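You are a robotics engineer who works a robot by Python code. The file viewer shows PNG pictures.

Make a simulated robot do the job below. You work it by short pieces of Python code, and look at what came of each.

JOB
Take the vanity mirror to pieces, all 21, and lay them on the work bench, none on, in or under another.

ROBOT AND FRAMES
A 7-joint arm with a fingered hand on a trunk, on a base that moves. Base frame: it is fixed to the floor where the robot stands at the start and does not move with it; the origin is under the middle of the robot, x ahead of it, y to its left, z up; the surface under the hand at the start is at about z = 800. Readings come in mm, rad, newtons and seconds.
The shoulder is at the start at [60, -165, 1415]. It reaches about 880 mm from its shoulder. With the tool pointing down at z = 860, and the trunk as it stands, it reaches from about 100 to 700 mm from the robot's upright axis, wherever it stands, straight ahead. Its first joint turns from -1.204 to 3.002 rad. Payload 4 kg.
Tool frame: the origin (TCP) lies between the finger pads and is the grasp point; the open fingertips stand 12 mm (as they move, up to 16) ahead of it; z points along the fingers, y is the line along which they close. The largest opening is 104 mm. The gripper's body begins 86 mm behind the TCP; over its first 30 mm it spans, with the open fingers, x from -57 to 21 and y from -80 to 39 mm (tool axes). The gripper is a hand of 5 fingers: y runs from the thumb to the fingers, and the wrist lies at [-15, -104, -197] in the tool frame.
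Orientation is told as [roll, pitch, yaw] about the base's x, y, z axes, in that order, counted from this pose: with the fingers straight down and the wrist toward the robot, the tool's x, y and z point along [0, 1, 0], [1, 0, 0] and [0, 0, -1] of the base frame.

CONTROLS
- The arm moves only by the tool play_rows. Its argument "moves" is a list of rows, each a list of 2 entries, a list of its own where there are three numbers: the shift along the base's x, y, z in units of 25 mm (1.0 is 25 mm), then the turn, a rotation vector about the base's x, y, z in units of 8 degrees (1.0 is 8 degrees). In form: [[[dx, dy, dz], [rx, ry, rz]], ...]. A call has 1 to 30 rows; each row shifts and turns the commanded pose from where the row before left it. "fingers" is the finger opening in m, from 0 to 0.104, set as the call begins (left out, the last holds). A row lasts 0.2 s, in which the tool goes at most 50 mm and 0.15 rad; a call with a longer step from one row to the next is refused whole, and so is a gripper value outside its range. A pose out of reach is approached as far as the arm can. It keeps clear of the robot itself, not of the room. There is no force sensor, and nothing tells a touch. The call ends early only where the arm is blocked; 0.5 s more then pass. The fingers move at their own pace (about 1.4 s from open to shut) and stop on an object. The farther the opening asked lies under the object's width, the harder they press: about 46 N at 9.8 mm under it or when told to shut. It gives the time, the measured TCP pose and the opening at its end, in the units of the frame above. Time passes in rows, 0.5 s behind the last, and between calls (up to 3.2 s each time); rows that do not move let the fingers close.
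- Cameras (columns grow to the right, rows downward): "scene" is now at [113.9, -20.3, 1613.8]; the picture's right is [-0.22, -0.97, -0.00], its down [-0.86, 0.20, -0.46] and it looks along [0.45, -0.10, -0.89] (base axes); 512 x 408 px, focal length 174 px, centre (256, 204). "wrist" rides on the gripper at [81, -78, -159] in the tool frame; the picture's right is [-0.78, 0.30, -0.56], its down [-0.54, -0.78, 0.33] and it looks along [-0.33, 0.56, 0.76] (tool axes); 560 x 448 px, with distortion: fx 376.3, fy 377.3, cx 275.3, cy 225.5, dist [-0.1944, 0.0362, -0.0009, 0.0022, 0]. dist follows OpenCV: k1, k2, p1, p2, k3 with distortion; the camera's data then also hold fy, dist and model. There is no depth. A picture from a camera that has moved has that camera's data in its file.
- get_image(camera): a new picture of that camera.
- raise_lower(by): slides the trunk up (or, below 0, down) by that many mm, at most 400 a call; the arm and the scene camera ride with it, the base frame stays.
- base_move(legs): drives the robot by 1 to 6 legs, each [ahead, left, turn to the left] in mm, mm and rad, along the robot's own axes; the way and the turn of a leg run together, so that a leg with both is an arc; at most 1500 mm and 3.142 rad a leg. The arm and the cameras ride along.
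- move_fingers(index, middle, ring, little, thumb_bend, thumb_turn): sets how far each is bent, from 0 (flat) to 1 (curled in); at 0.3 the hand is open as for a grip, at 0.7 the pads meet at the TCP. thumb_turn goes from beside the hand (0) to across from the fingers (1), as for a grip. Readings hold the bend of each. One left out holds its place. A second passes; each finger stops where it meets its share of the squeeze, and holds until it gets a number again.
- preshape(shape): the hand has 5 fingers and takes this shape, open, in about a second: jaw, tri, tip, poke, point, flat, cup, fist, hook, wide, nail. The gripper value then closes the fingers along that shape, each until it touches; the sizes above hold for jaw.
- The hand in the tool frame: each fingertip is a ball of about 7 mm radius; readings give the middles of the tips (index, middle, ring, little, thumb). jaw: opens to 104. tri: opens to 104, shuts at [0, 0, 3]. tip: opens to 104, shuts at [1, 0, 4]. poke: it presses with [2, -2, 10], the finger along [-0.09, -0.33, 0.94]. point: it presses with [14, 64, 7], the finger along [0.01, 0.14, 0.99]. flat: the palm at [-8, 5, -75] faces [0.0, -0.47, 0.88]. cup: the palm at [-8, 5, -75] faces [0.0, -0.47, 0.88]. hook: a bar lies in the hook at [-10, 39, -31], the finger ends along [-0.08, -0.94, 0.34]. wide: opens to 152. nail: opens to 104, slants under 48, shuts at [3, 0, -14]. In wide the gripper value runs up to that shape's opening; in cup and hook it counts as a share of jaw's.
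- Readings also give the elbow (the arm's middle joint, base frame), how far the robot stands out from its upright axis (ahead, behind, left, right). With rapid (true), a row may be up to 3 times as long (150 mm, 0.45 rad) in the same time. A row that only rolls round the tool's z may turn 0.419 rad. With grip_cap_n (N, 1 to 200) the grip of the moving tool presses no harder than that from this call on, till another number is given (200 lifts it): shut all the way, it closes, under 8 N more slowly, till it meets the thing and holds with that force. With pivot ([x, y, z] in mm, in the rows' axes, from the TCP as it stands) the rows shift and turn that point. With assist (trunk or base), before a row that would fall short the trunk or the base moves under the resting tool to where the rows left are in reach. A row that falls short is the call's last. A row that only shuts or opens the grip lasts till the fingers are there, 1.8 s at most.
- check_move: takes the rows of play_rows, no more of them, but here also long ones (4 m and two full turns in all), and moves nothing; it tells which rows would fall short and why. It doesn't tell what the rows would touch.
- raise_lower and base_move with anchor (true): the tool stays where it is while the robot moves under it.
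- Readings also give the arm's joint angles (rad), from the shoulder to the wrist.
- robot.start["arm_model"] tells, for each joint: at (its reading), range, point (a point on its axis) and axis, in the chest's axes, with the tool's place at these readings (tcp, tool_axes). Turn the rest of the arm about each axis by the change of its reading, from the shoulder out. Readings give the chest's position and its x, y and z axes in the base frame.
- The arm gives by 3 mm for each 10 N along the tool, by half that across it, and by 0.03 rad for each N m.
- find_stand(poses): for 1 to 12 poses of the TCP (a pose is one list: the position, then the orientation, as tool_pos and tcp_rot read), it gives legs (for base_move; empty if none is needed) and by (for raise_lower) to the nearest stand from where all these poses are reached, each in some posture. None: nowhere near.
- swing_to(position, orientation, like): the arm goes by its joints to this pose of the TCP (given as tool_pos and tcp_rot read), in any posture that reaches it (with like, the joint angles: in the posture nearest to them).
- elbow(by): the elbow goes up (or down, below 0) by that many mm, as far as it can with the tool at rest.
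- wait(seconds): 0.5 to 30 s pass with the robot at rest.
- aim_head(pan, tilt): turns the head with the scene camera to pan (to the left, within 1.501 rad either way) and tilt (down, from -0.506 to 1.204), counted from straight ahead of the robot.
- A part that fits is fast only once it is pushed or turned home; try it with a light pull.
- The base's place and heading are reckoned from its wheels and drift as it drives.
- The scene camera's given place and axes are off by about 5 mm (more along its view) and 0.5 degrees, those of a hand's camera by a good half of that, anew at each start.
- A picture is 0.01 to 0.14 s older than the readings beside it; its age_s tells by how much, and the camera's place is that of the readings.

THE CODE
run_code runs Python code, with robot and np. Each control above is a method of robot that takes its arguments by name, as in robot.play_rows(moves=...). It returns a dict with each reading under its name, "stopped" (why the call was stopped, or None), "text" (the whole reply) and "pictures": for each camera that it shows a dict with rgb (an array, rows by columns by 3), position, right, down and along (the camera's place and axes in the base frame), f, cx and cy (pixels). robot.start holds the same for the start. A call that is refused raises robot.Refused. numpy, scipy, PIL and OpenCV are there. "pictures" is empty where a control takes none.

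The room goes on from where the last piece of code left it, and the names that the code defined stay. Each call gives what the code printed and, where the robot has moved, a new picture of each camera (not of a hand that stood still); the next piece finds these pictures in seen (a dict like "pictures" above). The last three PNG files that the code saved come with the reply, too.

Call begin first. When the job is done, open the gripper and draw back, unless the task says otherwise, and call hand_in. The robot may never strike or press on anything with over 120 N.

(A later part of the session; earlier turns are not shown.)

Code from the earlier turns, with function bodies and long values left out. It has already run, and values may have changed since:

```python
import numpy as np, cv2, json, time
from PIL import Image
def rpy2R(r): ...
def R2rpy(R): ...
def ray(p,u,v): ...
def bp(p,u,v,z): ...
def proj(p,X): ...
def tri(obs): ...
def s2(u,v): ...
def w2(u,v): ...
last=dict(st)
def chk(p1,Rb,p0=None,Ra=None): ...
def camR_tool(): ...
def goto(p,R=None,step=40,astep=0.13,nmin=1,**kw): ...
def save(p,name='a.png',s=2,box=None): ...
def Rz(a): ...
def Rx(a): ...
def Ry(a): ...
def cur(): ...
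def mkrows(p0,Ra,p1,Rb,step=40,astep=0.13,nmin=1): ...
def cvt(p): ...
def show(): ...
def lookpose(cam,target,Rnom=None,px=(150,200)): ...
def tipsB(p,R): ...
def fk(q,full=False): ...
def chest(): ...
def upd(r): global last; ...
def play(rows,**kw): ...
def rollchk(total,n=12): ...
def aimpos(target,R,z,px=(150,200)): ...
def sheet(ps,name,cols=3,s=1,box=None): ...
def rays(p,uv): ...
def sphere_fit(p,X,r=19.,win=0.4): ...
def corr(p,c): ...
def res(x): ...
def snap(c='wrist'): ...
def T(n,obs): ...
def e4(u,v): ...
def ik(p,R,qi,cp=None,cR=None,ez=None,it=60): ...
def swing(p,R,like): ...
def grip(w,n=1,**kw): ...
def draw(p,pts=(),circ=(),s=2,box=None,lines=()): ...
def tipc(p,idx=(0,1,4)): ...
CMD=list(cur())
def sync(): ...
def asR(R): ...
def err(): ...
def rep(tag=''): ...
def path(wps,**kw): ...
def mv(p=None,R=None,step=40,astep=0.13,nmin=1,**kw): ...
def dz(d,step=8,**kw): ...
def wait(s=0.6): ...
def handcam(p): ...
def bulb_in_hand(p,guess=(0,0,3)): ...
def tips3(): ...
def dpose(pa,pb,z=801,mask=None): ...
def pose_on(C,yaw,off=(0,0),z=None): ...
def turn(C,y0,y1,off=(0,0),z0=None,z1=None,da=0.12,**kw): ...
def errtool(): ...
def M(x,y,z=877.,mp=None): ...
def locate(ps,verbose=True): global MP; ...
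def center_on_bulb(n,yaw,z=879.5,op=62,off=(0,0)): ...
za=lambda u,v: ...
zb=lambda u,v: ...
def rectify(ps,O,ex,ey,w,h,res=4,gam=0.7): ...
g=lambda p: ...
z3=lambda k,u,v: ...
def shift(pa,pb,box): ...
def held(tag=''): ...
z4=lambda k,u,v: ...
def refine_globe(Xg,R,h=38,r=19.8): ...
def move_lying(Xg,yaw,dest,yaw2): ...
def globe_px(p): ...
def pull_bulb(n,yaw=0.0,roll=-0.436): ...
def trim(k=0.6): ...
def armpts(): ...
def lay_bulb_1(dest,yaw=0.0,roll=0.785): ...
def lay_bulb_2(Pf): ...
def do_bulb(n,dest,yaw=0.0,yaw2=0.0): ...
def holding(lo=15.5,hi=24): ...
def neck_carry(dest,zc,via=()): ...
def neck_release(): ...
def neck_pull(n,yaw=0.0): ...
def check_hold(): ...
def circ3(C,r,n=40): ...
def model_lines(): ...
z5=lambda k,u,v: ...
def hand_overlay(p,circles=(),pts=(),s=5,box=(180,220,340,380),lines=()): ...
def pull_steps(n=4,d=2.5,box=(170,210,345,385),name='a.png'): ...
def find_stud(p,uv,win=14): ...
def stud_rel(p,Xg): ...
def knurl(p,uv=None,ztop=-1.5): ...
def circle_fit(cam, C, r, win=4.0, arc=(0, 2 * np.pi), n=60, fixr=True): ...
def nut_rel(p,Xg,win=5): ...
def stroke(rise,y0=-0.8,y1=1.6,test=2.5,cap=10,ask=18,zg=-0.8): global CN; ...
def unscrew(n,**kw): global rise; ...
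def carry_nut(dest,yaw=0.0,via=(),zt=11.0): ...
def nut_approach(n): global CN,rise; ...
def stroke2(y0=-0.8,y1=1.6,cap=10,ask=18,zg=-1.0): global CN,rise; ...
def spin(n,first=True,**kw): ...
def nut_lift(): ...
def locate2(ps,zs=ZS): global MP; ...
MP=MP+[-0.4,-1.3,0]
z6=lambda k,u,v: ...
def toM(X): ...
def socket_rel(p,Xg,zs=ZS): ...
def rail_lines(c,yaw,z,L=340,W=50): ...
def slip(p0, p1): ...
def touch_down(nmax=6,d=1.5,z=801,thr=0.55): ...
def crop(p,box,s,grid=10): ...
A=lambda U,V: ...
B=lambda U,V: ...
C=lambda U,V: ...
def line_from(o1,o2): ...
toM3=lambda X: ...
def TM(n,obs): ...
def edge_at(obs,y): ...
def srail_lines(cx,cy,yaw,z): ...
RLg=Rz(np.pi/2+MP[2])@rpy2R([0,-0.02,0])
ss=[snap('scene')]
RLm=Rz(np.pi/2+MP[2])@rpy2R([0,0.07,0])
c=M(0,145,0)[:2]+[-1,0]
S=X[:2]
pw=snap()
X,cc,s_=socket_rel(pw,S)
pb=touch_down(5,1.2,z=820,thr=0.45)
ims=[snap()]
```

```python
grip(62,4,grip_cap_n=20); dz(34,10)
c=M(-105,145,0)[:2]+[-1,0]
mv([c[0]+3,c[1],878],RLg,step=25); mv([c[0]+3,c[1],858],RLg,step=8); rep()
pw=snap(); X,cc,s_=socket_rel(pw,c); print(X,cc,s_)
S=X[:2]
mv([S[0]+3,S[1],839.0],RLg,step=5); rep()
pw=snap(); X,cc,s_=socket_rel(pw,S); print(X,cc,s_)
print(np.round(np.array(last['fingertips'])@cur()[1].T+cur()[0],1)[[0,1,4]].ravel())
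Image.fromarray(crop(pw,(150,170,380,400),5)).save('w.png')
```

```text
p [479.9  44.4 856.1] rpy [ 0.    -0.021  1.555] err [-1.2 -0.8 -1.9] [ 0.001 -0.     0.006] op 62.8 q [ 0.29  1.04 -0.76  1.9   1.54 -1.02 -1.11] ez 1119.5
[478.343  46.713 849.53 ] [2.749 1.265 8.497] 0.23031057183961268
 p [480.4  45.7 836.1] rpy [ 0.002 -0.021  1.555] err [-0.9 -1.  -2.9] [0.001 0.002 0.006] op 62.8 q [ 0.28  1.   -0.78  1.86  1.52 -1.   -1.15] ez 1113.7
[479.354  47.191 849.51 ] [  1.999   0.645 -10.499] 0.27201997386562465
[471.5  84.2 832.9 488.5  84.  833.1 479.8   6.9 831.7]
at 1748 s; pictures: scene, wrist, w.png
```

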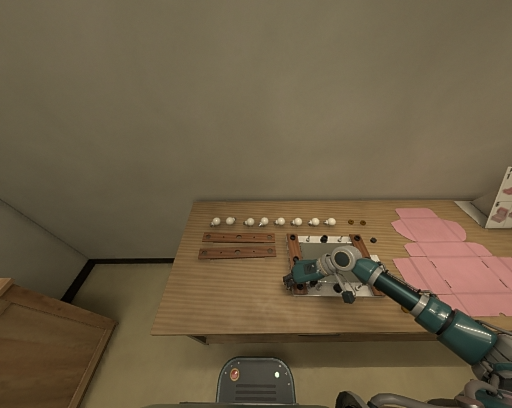

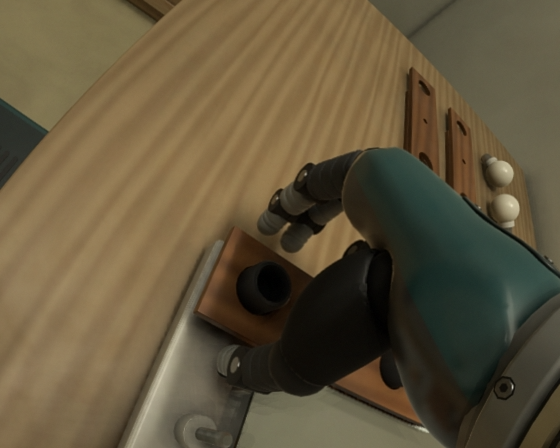

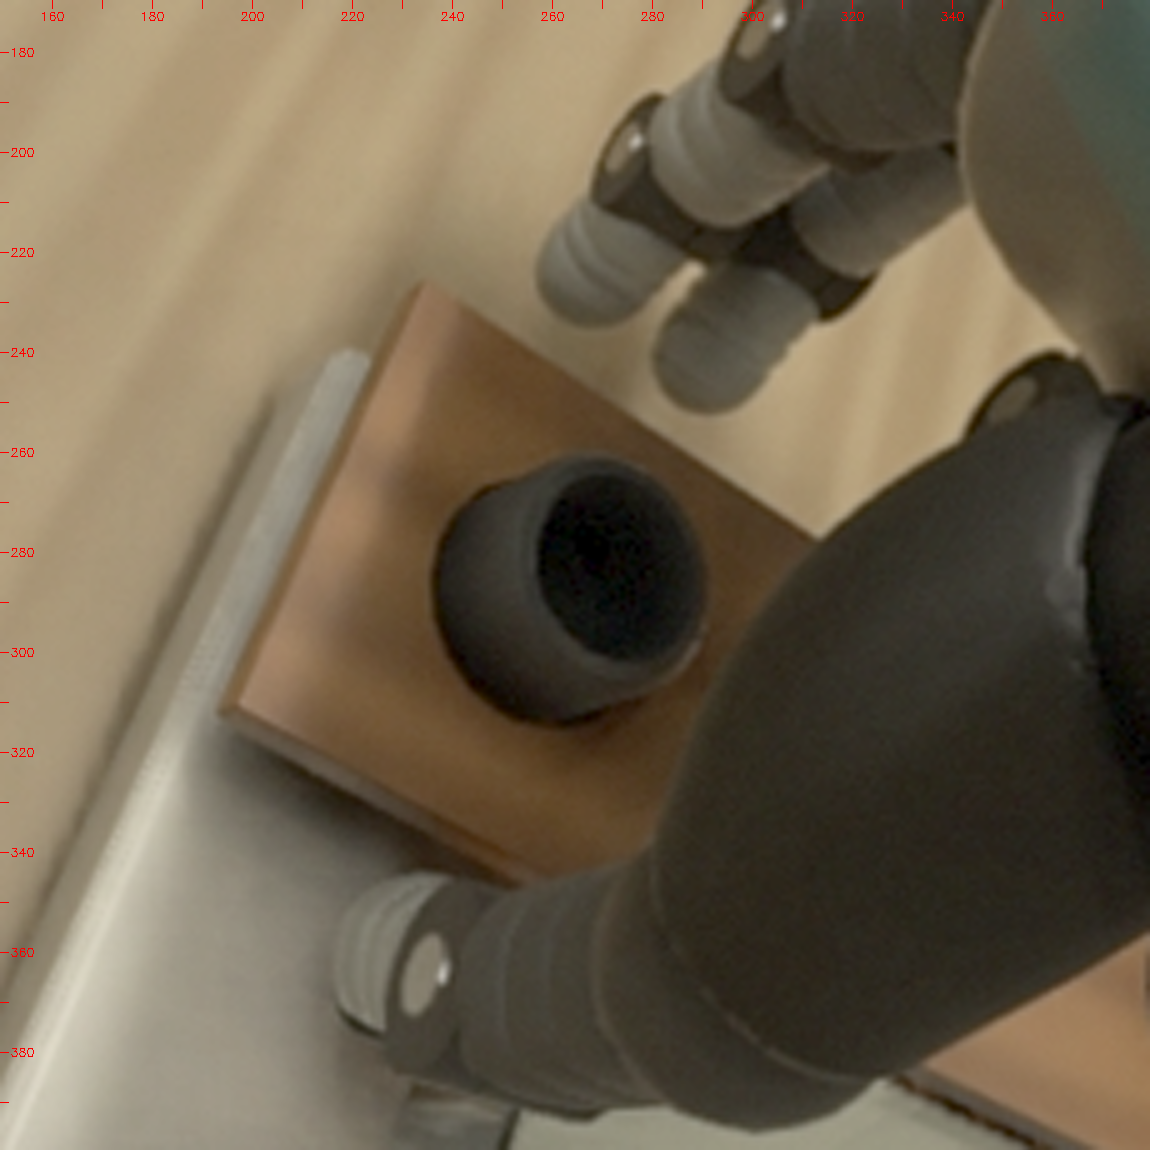

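```python
def goz(z,n=3,tol=0.6):
    for i in range(n):
        e=z-cur()[0][2]
        if abs(e)<tol: break
        dz(e*0.8)
    return cur()[0]
print(goz(838.2))
grip(40,6,grip_cap_n=22); rep(); print(np.round(tips3(),1).ravel())
p0=cur()[0].copy(); ims=[snap()]
mv(CMD[0]+[1,0,11],Ry(0.05)@RLg,step=2); rep(); ims.append(snap())
mv(CMD[0]+[0.5,0,5],Ry(0.075)@RLg,step=2); rep(); ims.append(snap())
mv(CMD[0]+[0.3,0,4],Ry(0.095)@RLg,step=2); rep(); ims.append(snap())
sheet([dict(i,rgb=g(i)) for i in ims],'w.png',2,3,(150,190,440,448))
```

```text
[480.719  48.277 838.1  ]
 p [480.4  46.6 836.5] rpy [ 0.    -0.022  1.555] err [-1.  -0.1 -4.2] [ 0.002 -0.     0.006] op 42.5 q [ 0.28  1.   -0.78  1.86  1.52 -1.   -1.14] ez 1113.7
[  9.1  27.9   4.4  -9.2  27.4   5.1   0.  -30.8   2.9]
 p [481.3  46.8 848.1] rpy [ 0.047 -0.025  1.55 ] err [-1.   0.1 -3.6] [ 0.006 -0.003  0.002] op 42.8 q [ 0.31  1.   -0.77  1.86  1.56 -1.06 -1.11] ez 1113.8
 p [481.7  45.7 852. ] rpy [ 0.07  -0.024  1.55 ] err [-1.1 -1.  -4.7] [ 0.006 -0.005  0.002] op 43.2 q [ 0.33  1.   -0.77  1.85  1.57 -1.09 -1.1 ] ez 1117.6
 p [481.4  46.5 857.8] rpy [ 0.092 -0.028  1.552] err [-1.8 -0.2 -2.9] [ 0.01  -0.003  0.005] op 43.1 q [ 0.35  0.99 -0.77  1.84  1.59 -1.11 -1.09] ez 1113.0
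at 1754 s; pictures: scene, wrist, w.png
```

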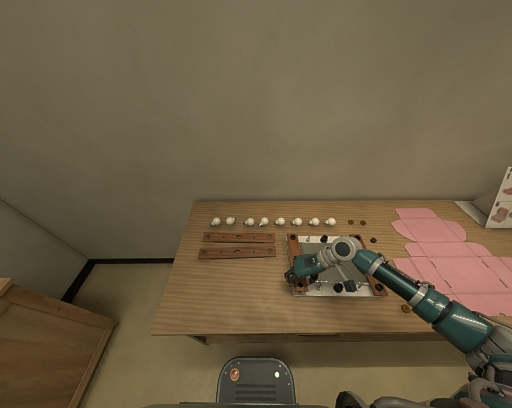

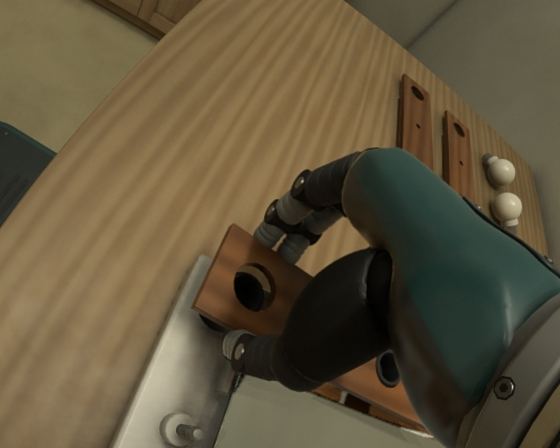

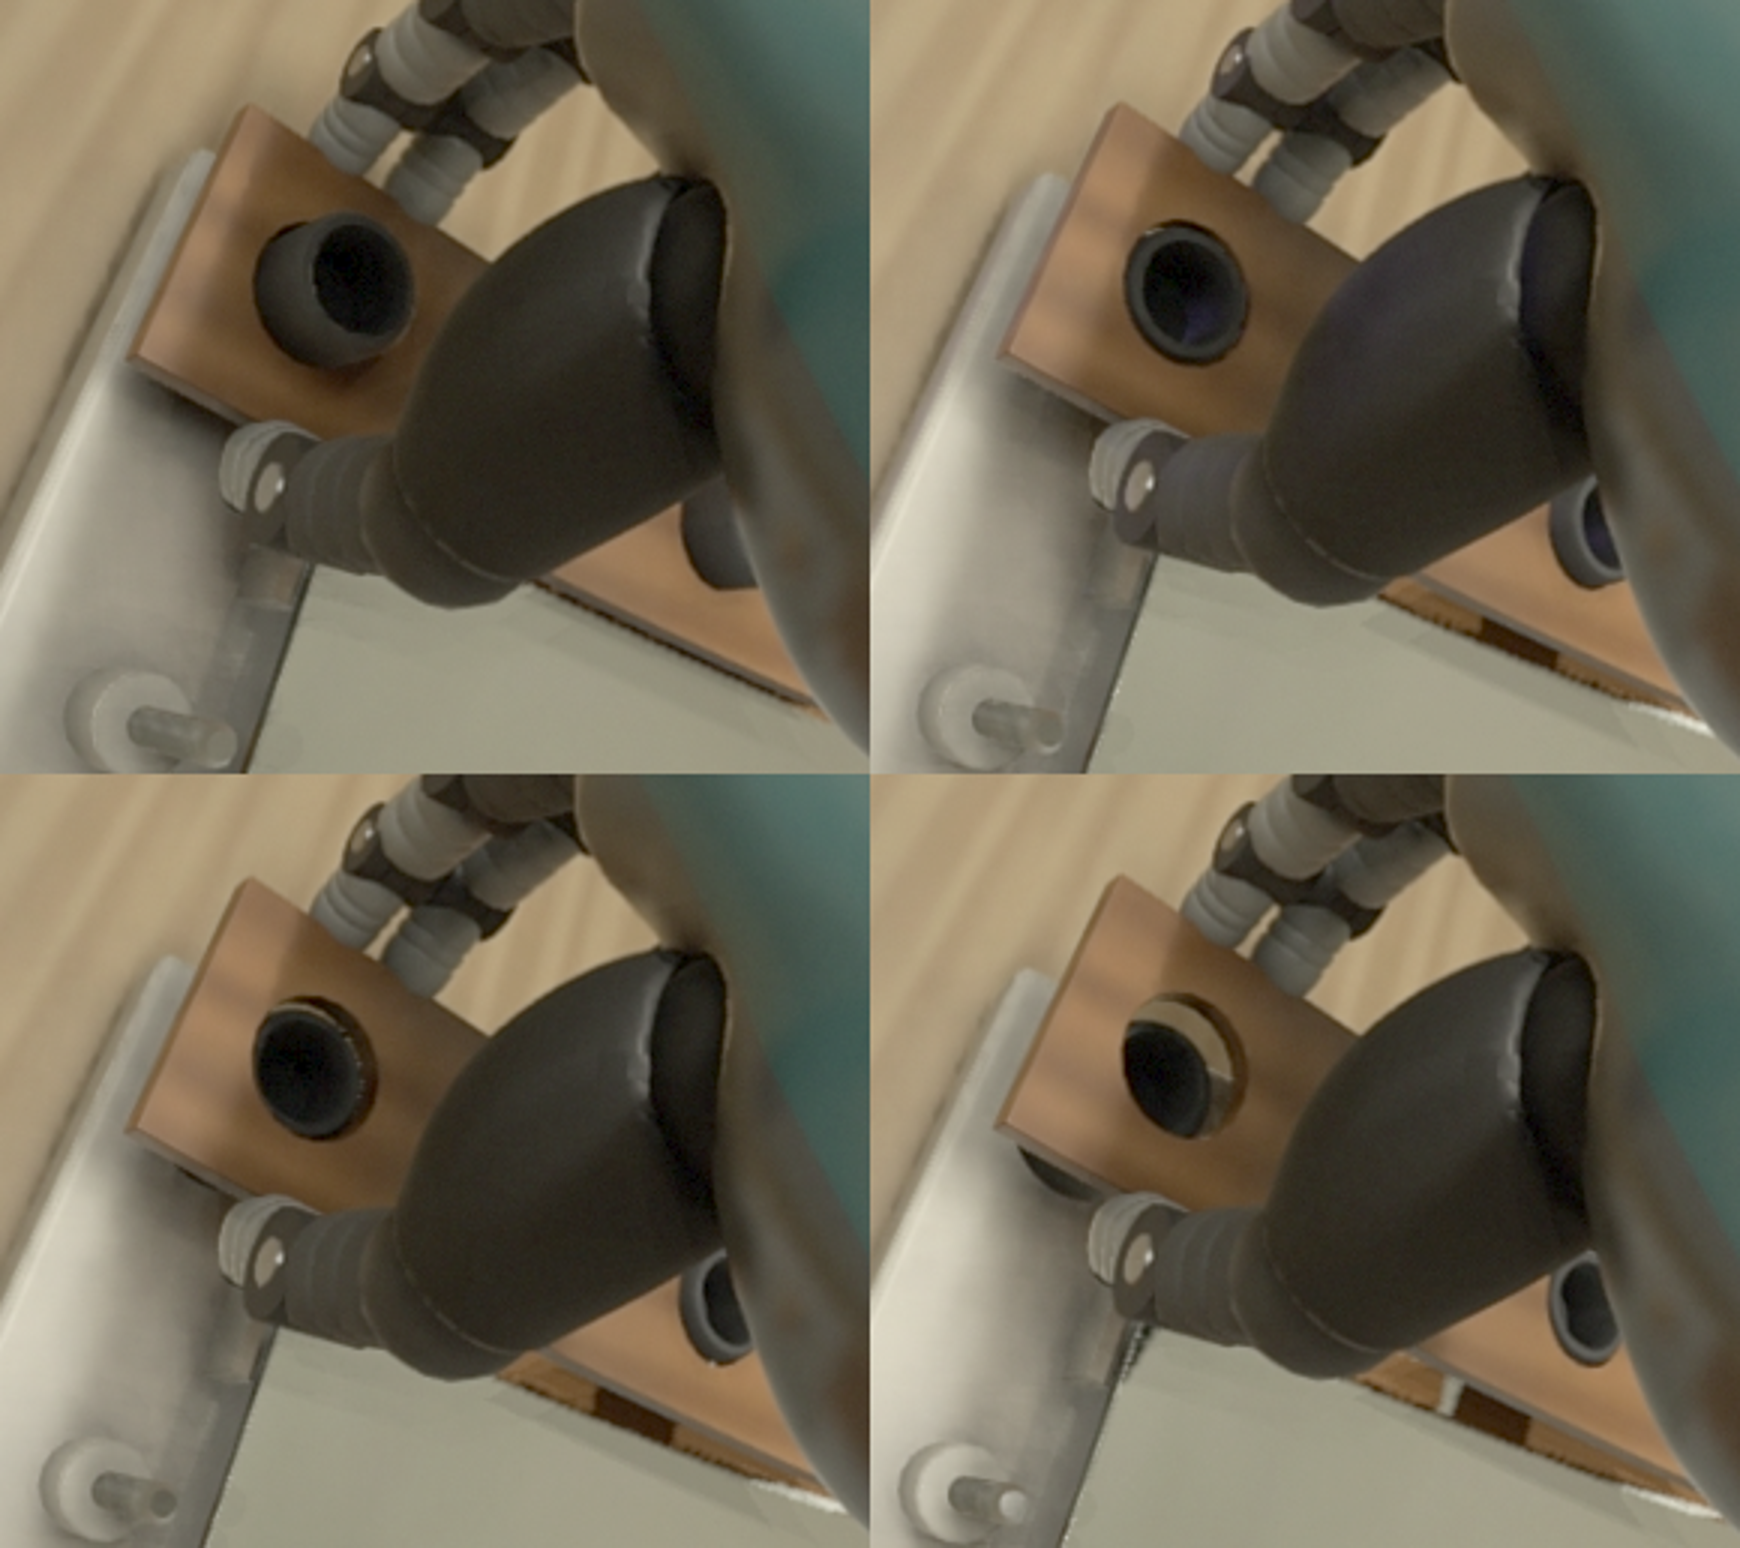

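```python
ims=[ims[-1]]
mv(CMD[0]+[0,3.8,0],Rz(-0.017)@CMD[1],step=1.5); rep(); ims.append(snap()); print(dpose(ims[-2],ims[-1]))
mv(CMD[0]+[0,0,-3],Ry(-0.014)@CMD[1],step=1.5); rep(); ims.append(snap()); print(dpose(ims[-2],ims[-1]))
dz(-1.5); rep(); ims.append(snap()); print(dpose(ims[-2],ims[-1]))
sheet([dict(i,rgb=g(i)) for i in ims],'w.png',2,3,(150,190,440,448))
```

```text
p [482.8  48.  858.1] rpy [ 0.093 -0.019  1.538] err [-0.3 -2.5 -2.6] [ 0.001 -0.002  0.008] op 43.1 q [ 0.35  0.99 -0.78  1.85  1.57 -1.11 -1.06] ez 1112.5
(array([-0.28,  0.99, -0.45]), array([ -7.4,   0.9, -14.1]))
 p [481.5  47.5 854.9] rpy [ 0.078 -0.023  1.531] err [-1.6 -3.  -2.8] [ 0.004 -0.003  0.   ] op 43.4 q [ 0.33  1.   -0.77  1.85  1.56 -1.09 -1.06] ez 1114.5
(array([ 0.1 ,  0.4 , -1.88]), array([  2.6, -12.1,  -7.3]))
 p [481.5  47.5 854.7] rpy [ 0.078 -0.023  1.531] err [-1.6 -3.  -1.5] [ 0.004 -0.003  0.   ] op 43.4 q [ 0.33  1.   -0.77  1.85  1.56 -1.09 -1.07] ez 1114.5
(array([-0.1 , -0.16, -0.19]), array([ 0.6, -2.4, -0.7]))
at 1757 s; pictures: scene, wrist, w.png
```

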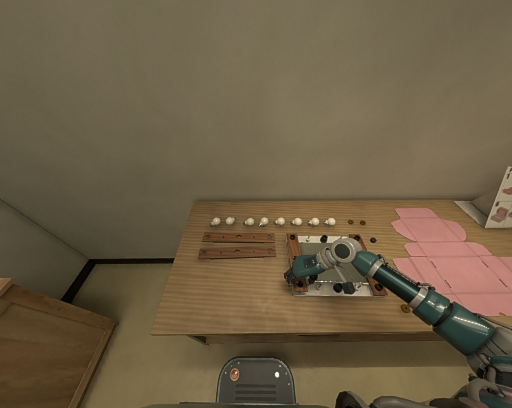

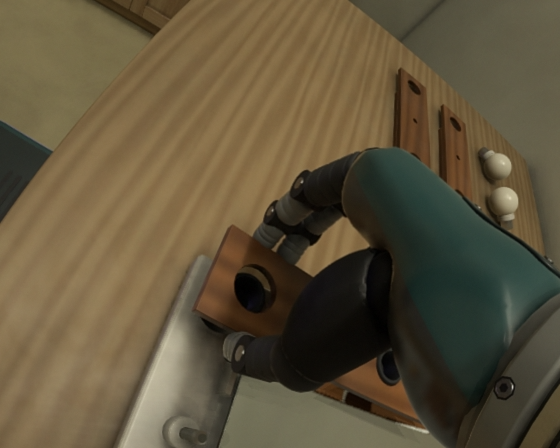

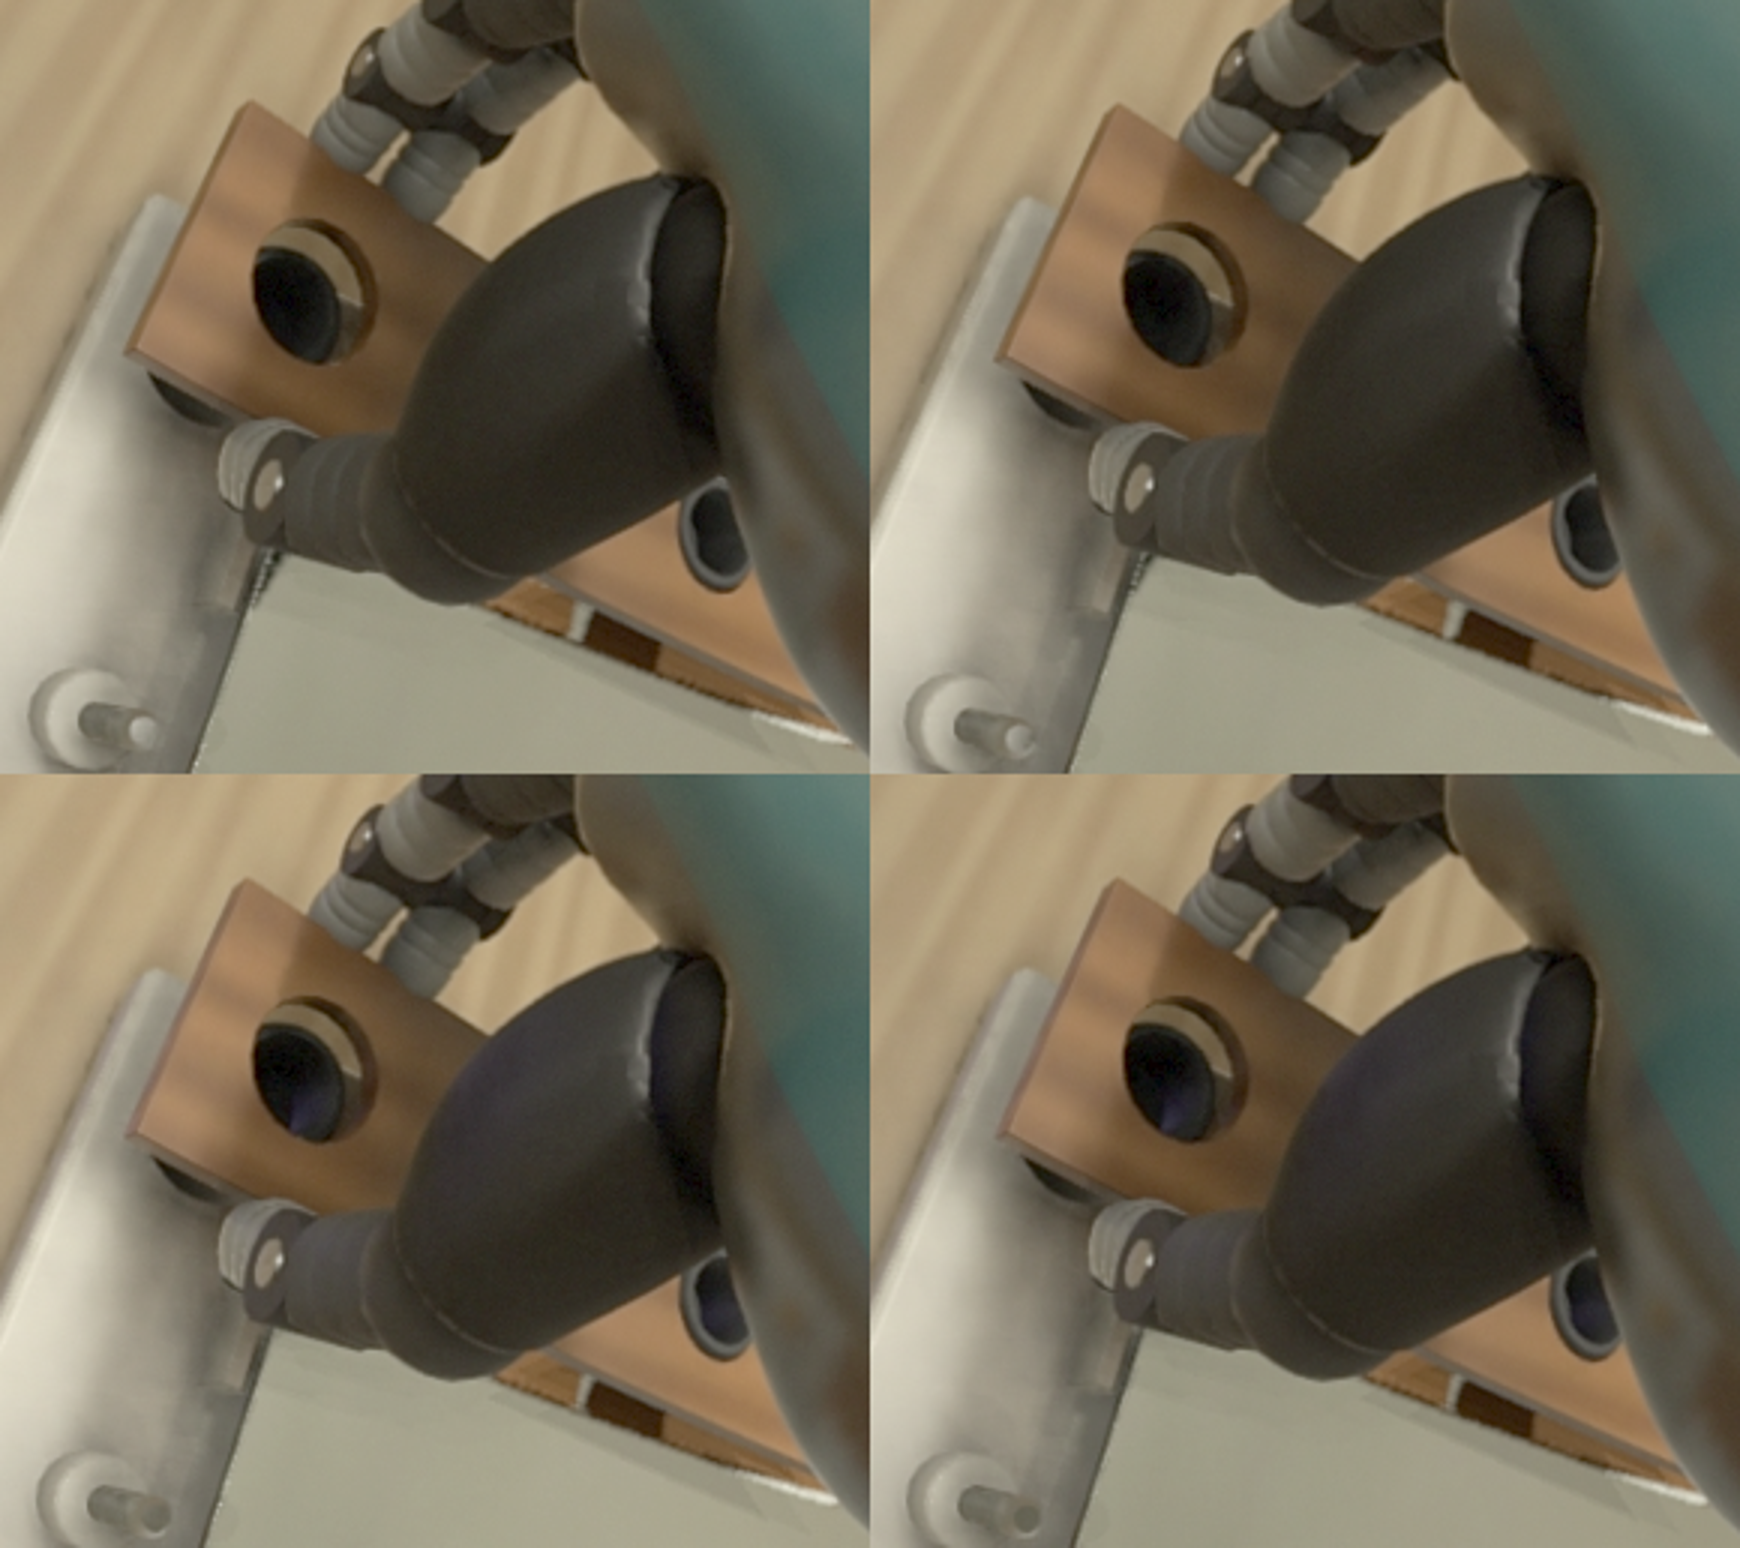

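```python
dz(0.5); grip(62,5,grip_cap_n=20); ims=[snap()]; dz(26,8); ims.append(snap()); rep()
sheet([dict(i,rgb=g(i)) for i in ims],'w.png',2,3,(150,190,440,448))
```

```text
p [481.9  49.5 881.1] rpy [ 0.078 -0.025  1.531] err [-1.3 -1.  -1.6] [ 0.006 -0.003  0.   ] op 62.6 q [ 0.35  1.02 -0.75  1.91  1.58 -1.11 -1.02] ez 1122.4
at 1760 s; pictures: scene, wrist, w.png
```

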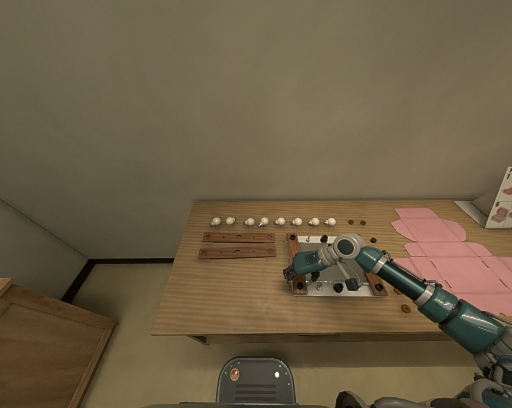

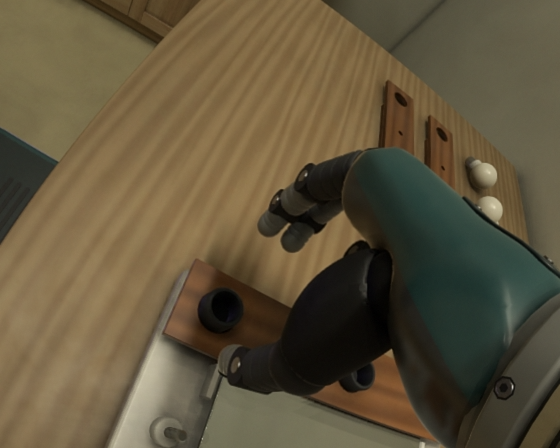

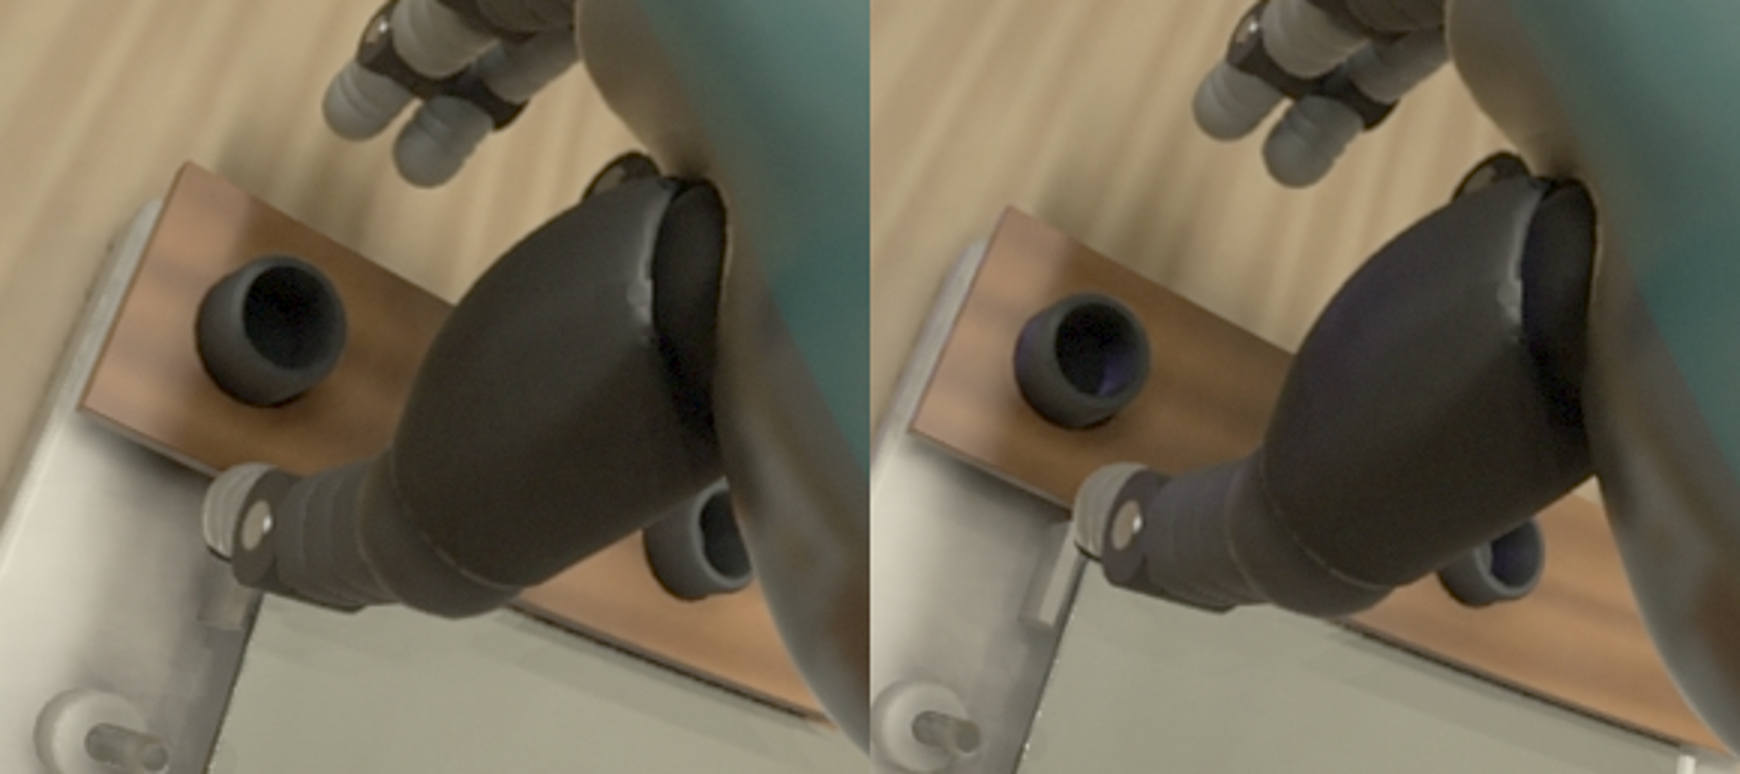

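```python
mv([520,60,910],Rz(np.pi/2+MP[2])@rpy2R([0,0,0]),step=20)
r=upd(robot.preshape(shape='nail')); print(r['opening'],r['fingertips'])
ims=[]
for w in (70,62,56,52,48,40):
    grip(w,4); print(w,last['opening'],np.array(last['fingertips'])[[0,4]].ravel(),last['bend']); ims.append(snap())
sheet([dict(i,rgb=g(i)) for i in ims],'w.png',3,2.8,(180,150,390,410))
```

```text
97.1 [[1.9, 58.3, 2.9], [-9.3, -1.6, -43.1], [-25.5, -7.6, -55.0], [-37.0, -8.0, -61.4], [0.1, -59.5, 1.4]]
70 70.2 [ -0.1  41.6   1.4  -1.5 -42.3   2.3] [0.44, 0.93, 0.95, 0.96, 0.45, 1.0]
62 61.8 [  0.4  37.8  -2.7  -0.2 -38.4  -4.1] [0.49, 0.93, 0.95, 0.96, 0.38, 1.0]
56 55.6 [  0.1  35.2  -7.8   0.4 -35.8  -8.4] [0.53, 0.93, 0.95, 0.96, 0.38, 1.0]
52 51.5 [  0.   32.4 -11.    1.5 -34.6 -11.5] [0.57, 0.93, 0.95, 0.96, 0.38, 1.0]
48 47.5 [  1.   31.1 -14.7   1.2 -30.9 -14.6] [0.6, 0.93, 0.95, 0.96, 0.39, 1.0]
40 40.3 [  1.7  26.5 -14.    0.5 -28.  -14.6] [0.65, 0.93, 0.95, 0.96, 0.43, 1.0]
at 1770 s; pictures: scene, wrist, w.png
```

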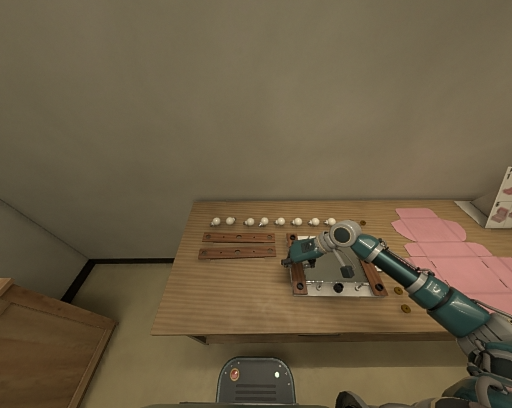

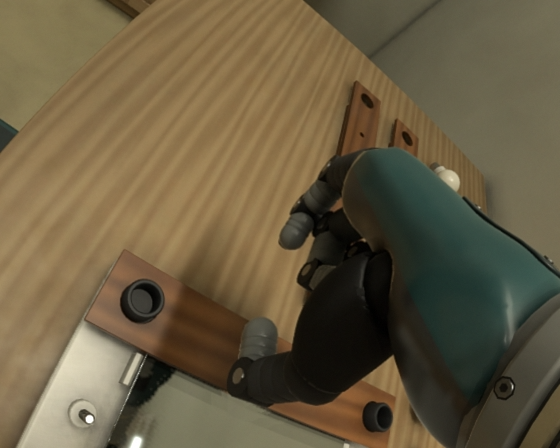

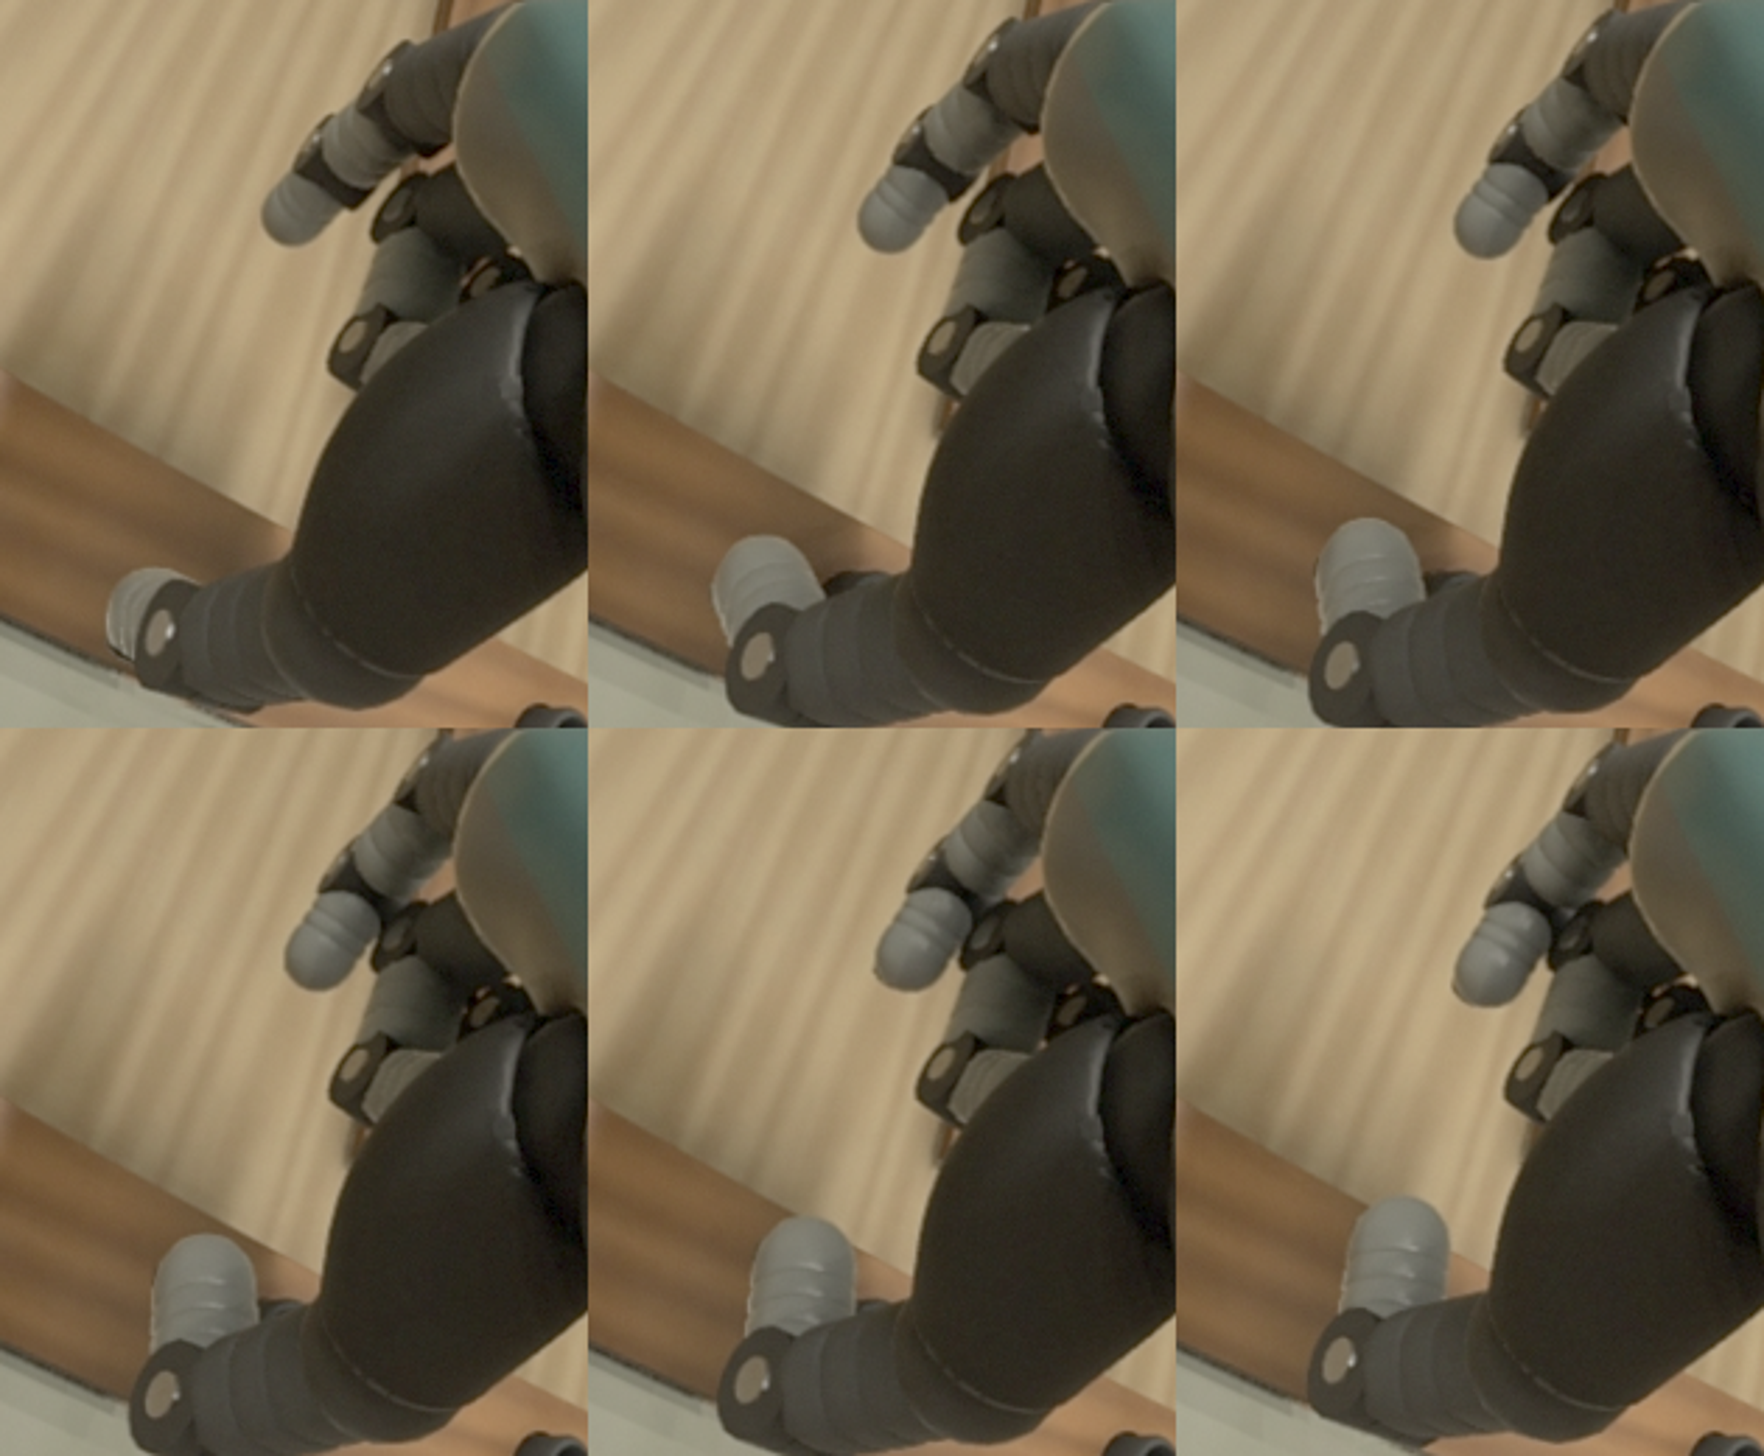

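```python
upd(robot.preshape(shape='tri')); grip(58,4)
mv([631,247,880],rpy2R([0,0,0]),step=30); mv([631,247,835],step=10); rep()
pw=snap()
Image.fromarray(draw(dict(pw,rgb=g(pw)),lines=rail_lines([631,289],0,812),s=2.5)).save('w.png')
```

```text
p [627.8 246.5 831.1] rpy [-0.003 -0.002  0.01 ] err [-3.2 -0.5 -3.9] [-0.003 -0.002  0.01 ] op 57.3 q [ 0.37  0.17 -0.83  1.65 -0.09 -1.33  0.84] ez 982.9
at 1777 s; pictures: scene, wrist, w.png
```

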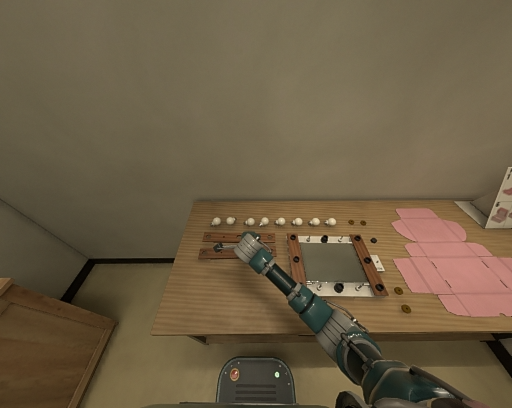

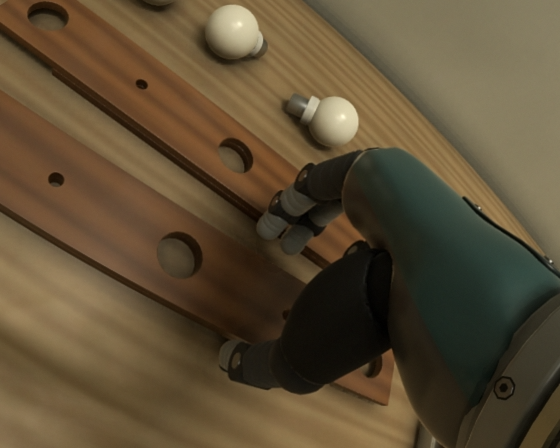

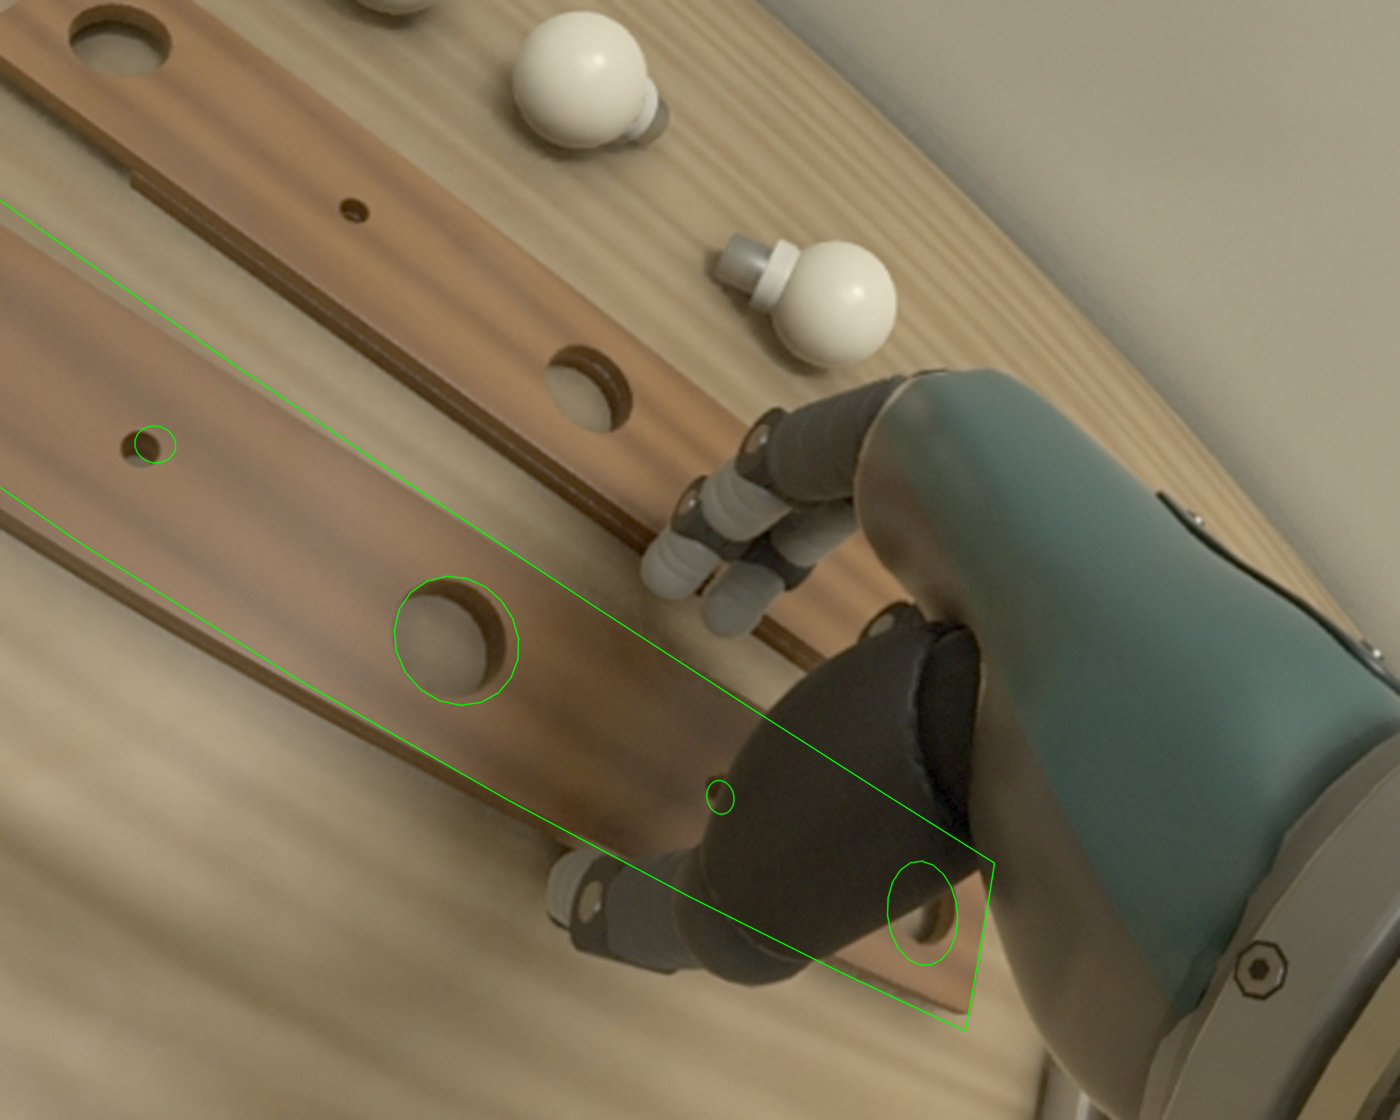

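```python
sync(); mv([631.5,247,817],rpy2R([0,-0.01,0.025]),step=6); rep()
pb=touch_down(5,1.5); dz(0.8)
grip(40,6,grip_cap_n=22); rep()
ims=[snap()]
for d in (5,5):
    dz(d,2); rep(); ims.append(snap())
wait(3); ims.append(snap())
sheet([dict(i,rgb=g(i)) for i in ims],'w.png',2,1.6)
```

```text
p [634.1 246.4 820.6] rpy [-0.    -0.013  0.018] err [ 2.6 -0.6  3.6] [ 0.    -0.003 -0.007] op 57.3 q [ 0.37  0.17 -0.83  1.6  -0.1  -1.28  0.85] ez 983.5
  815.5 [633.3 248.  817.7] (array([-0.25,  0.21, -2.07]), array([-0.2, -1.5, -0. ]))
  814.0 [633.1 247.  815.6] (array([-0.31, -0.59, -2.57]), array([ 0.5, -0.6,  0.4]))
  812.5 [631.8 246.2 813.7] (array([-0.08, -0.07, -1.6 ]), array([ 0.1, -0.2, -0.1]))
  811.0 [633.7 247.2 813.1] (array([ 0.44,  0.36, -1.13]), array([0.3, 0.2, 0.4]))
  809.5 [633.8 247.4 812.7] (array([ 0.12,  0.2 , -0.44]), array([ 0.8, -1.8,  0.2]))
 p [632.5 247.6 813.7] rpy [-0.    -0.011  0.016] err [1.  0.6 3.4] [ 0.    -0.001 -0.009] op 42.9 q [ 0.36  0.17 -0.83  1.58 -0.11 -1.26  0.85] ez 983.9
 p [633.3 247.5 815.8] rpy [-0.001 -0.013  0.016] err [1.8 0.5 0.5] [-0.001 -0.003 -0.009] op 43.5 q [ 0.36  0.17 -0.83  1.6  -0.1  -1.27  0.85] ez 985.0
 p [632.9 247.  821.9] rpy [-0.001 -0.013  0.016] err [ 1.4 -0.   1.6] [-0.001 -0.003 -0.009] op 43.4 q [ 0.37  0.17 -0.83  1.61 -0.1  -1.28  0.84] ez 985.0
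at 1788 s; pictures: scene, wrist, w.png
```

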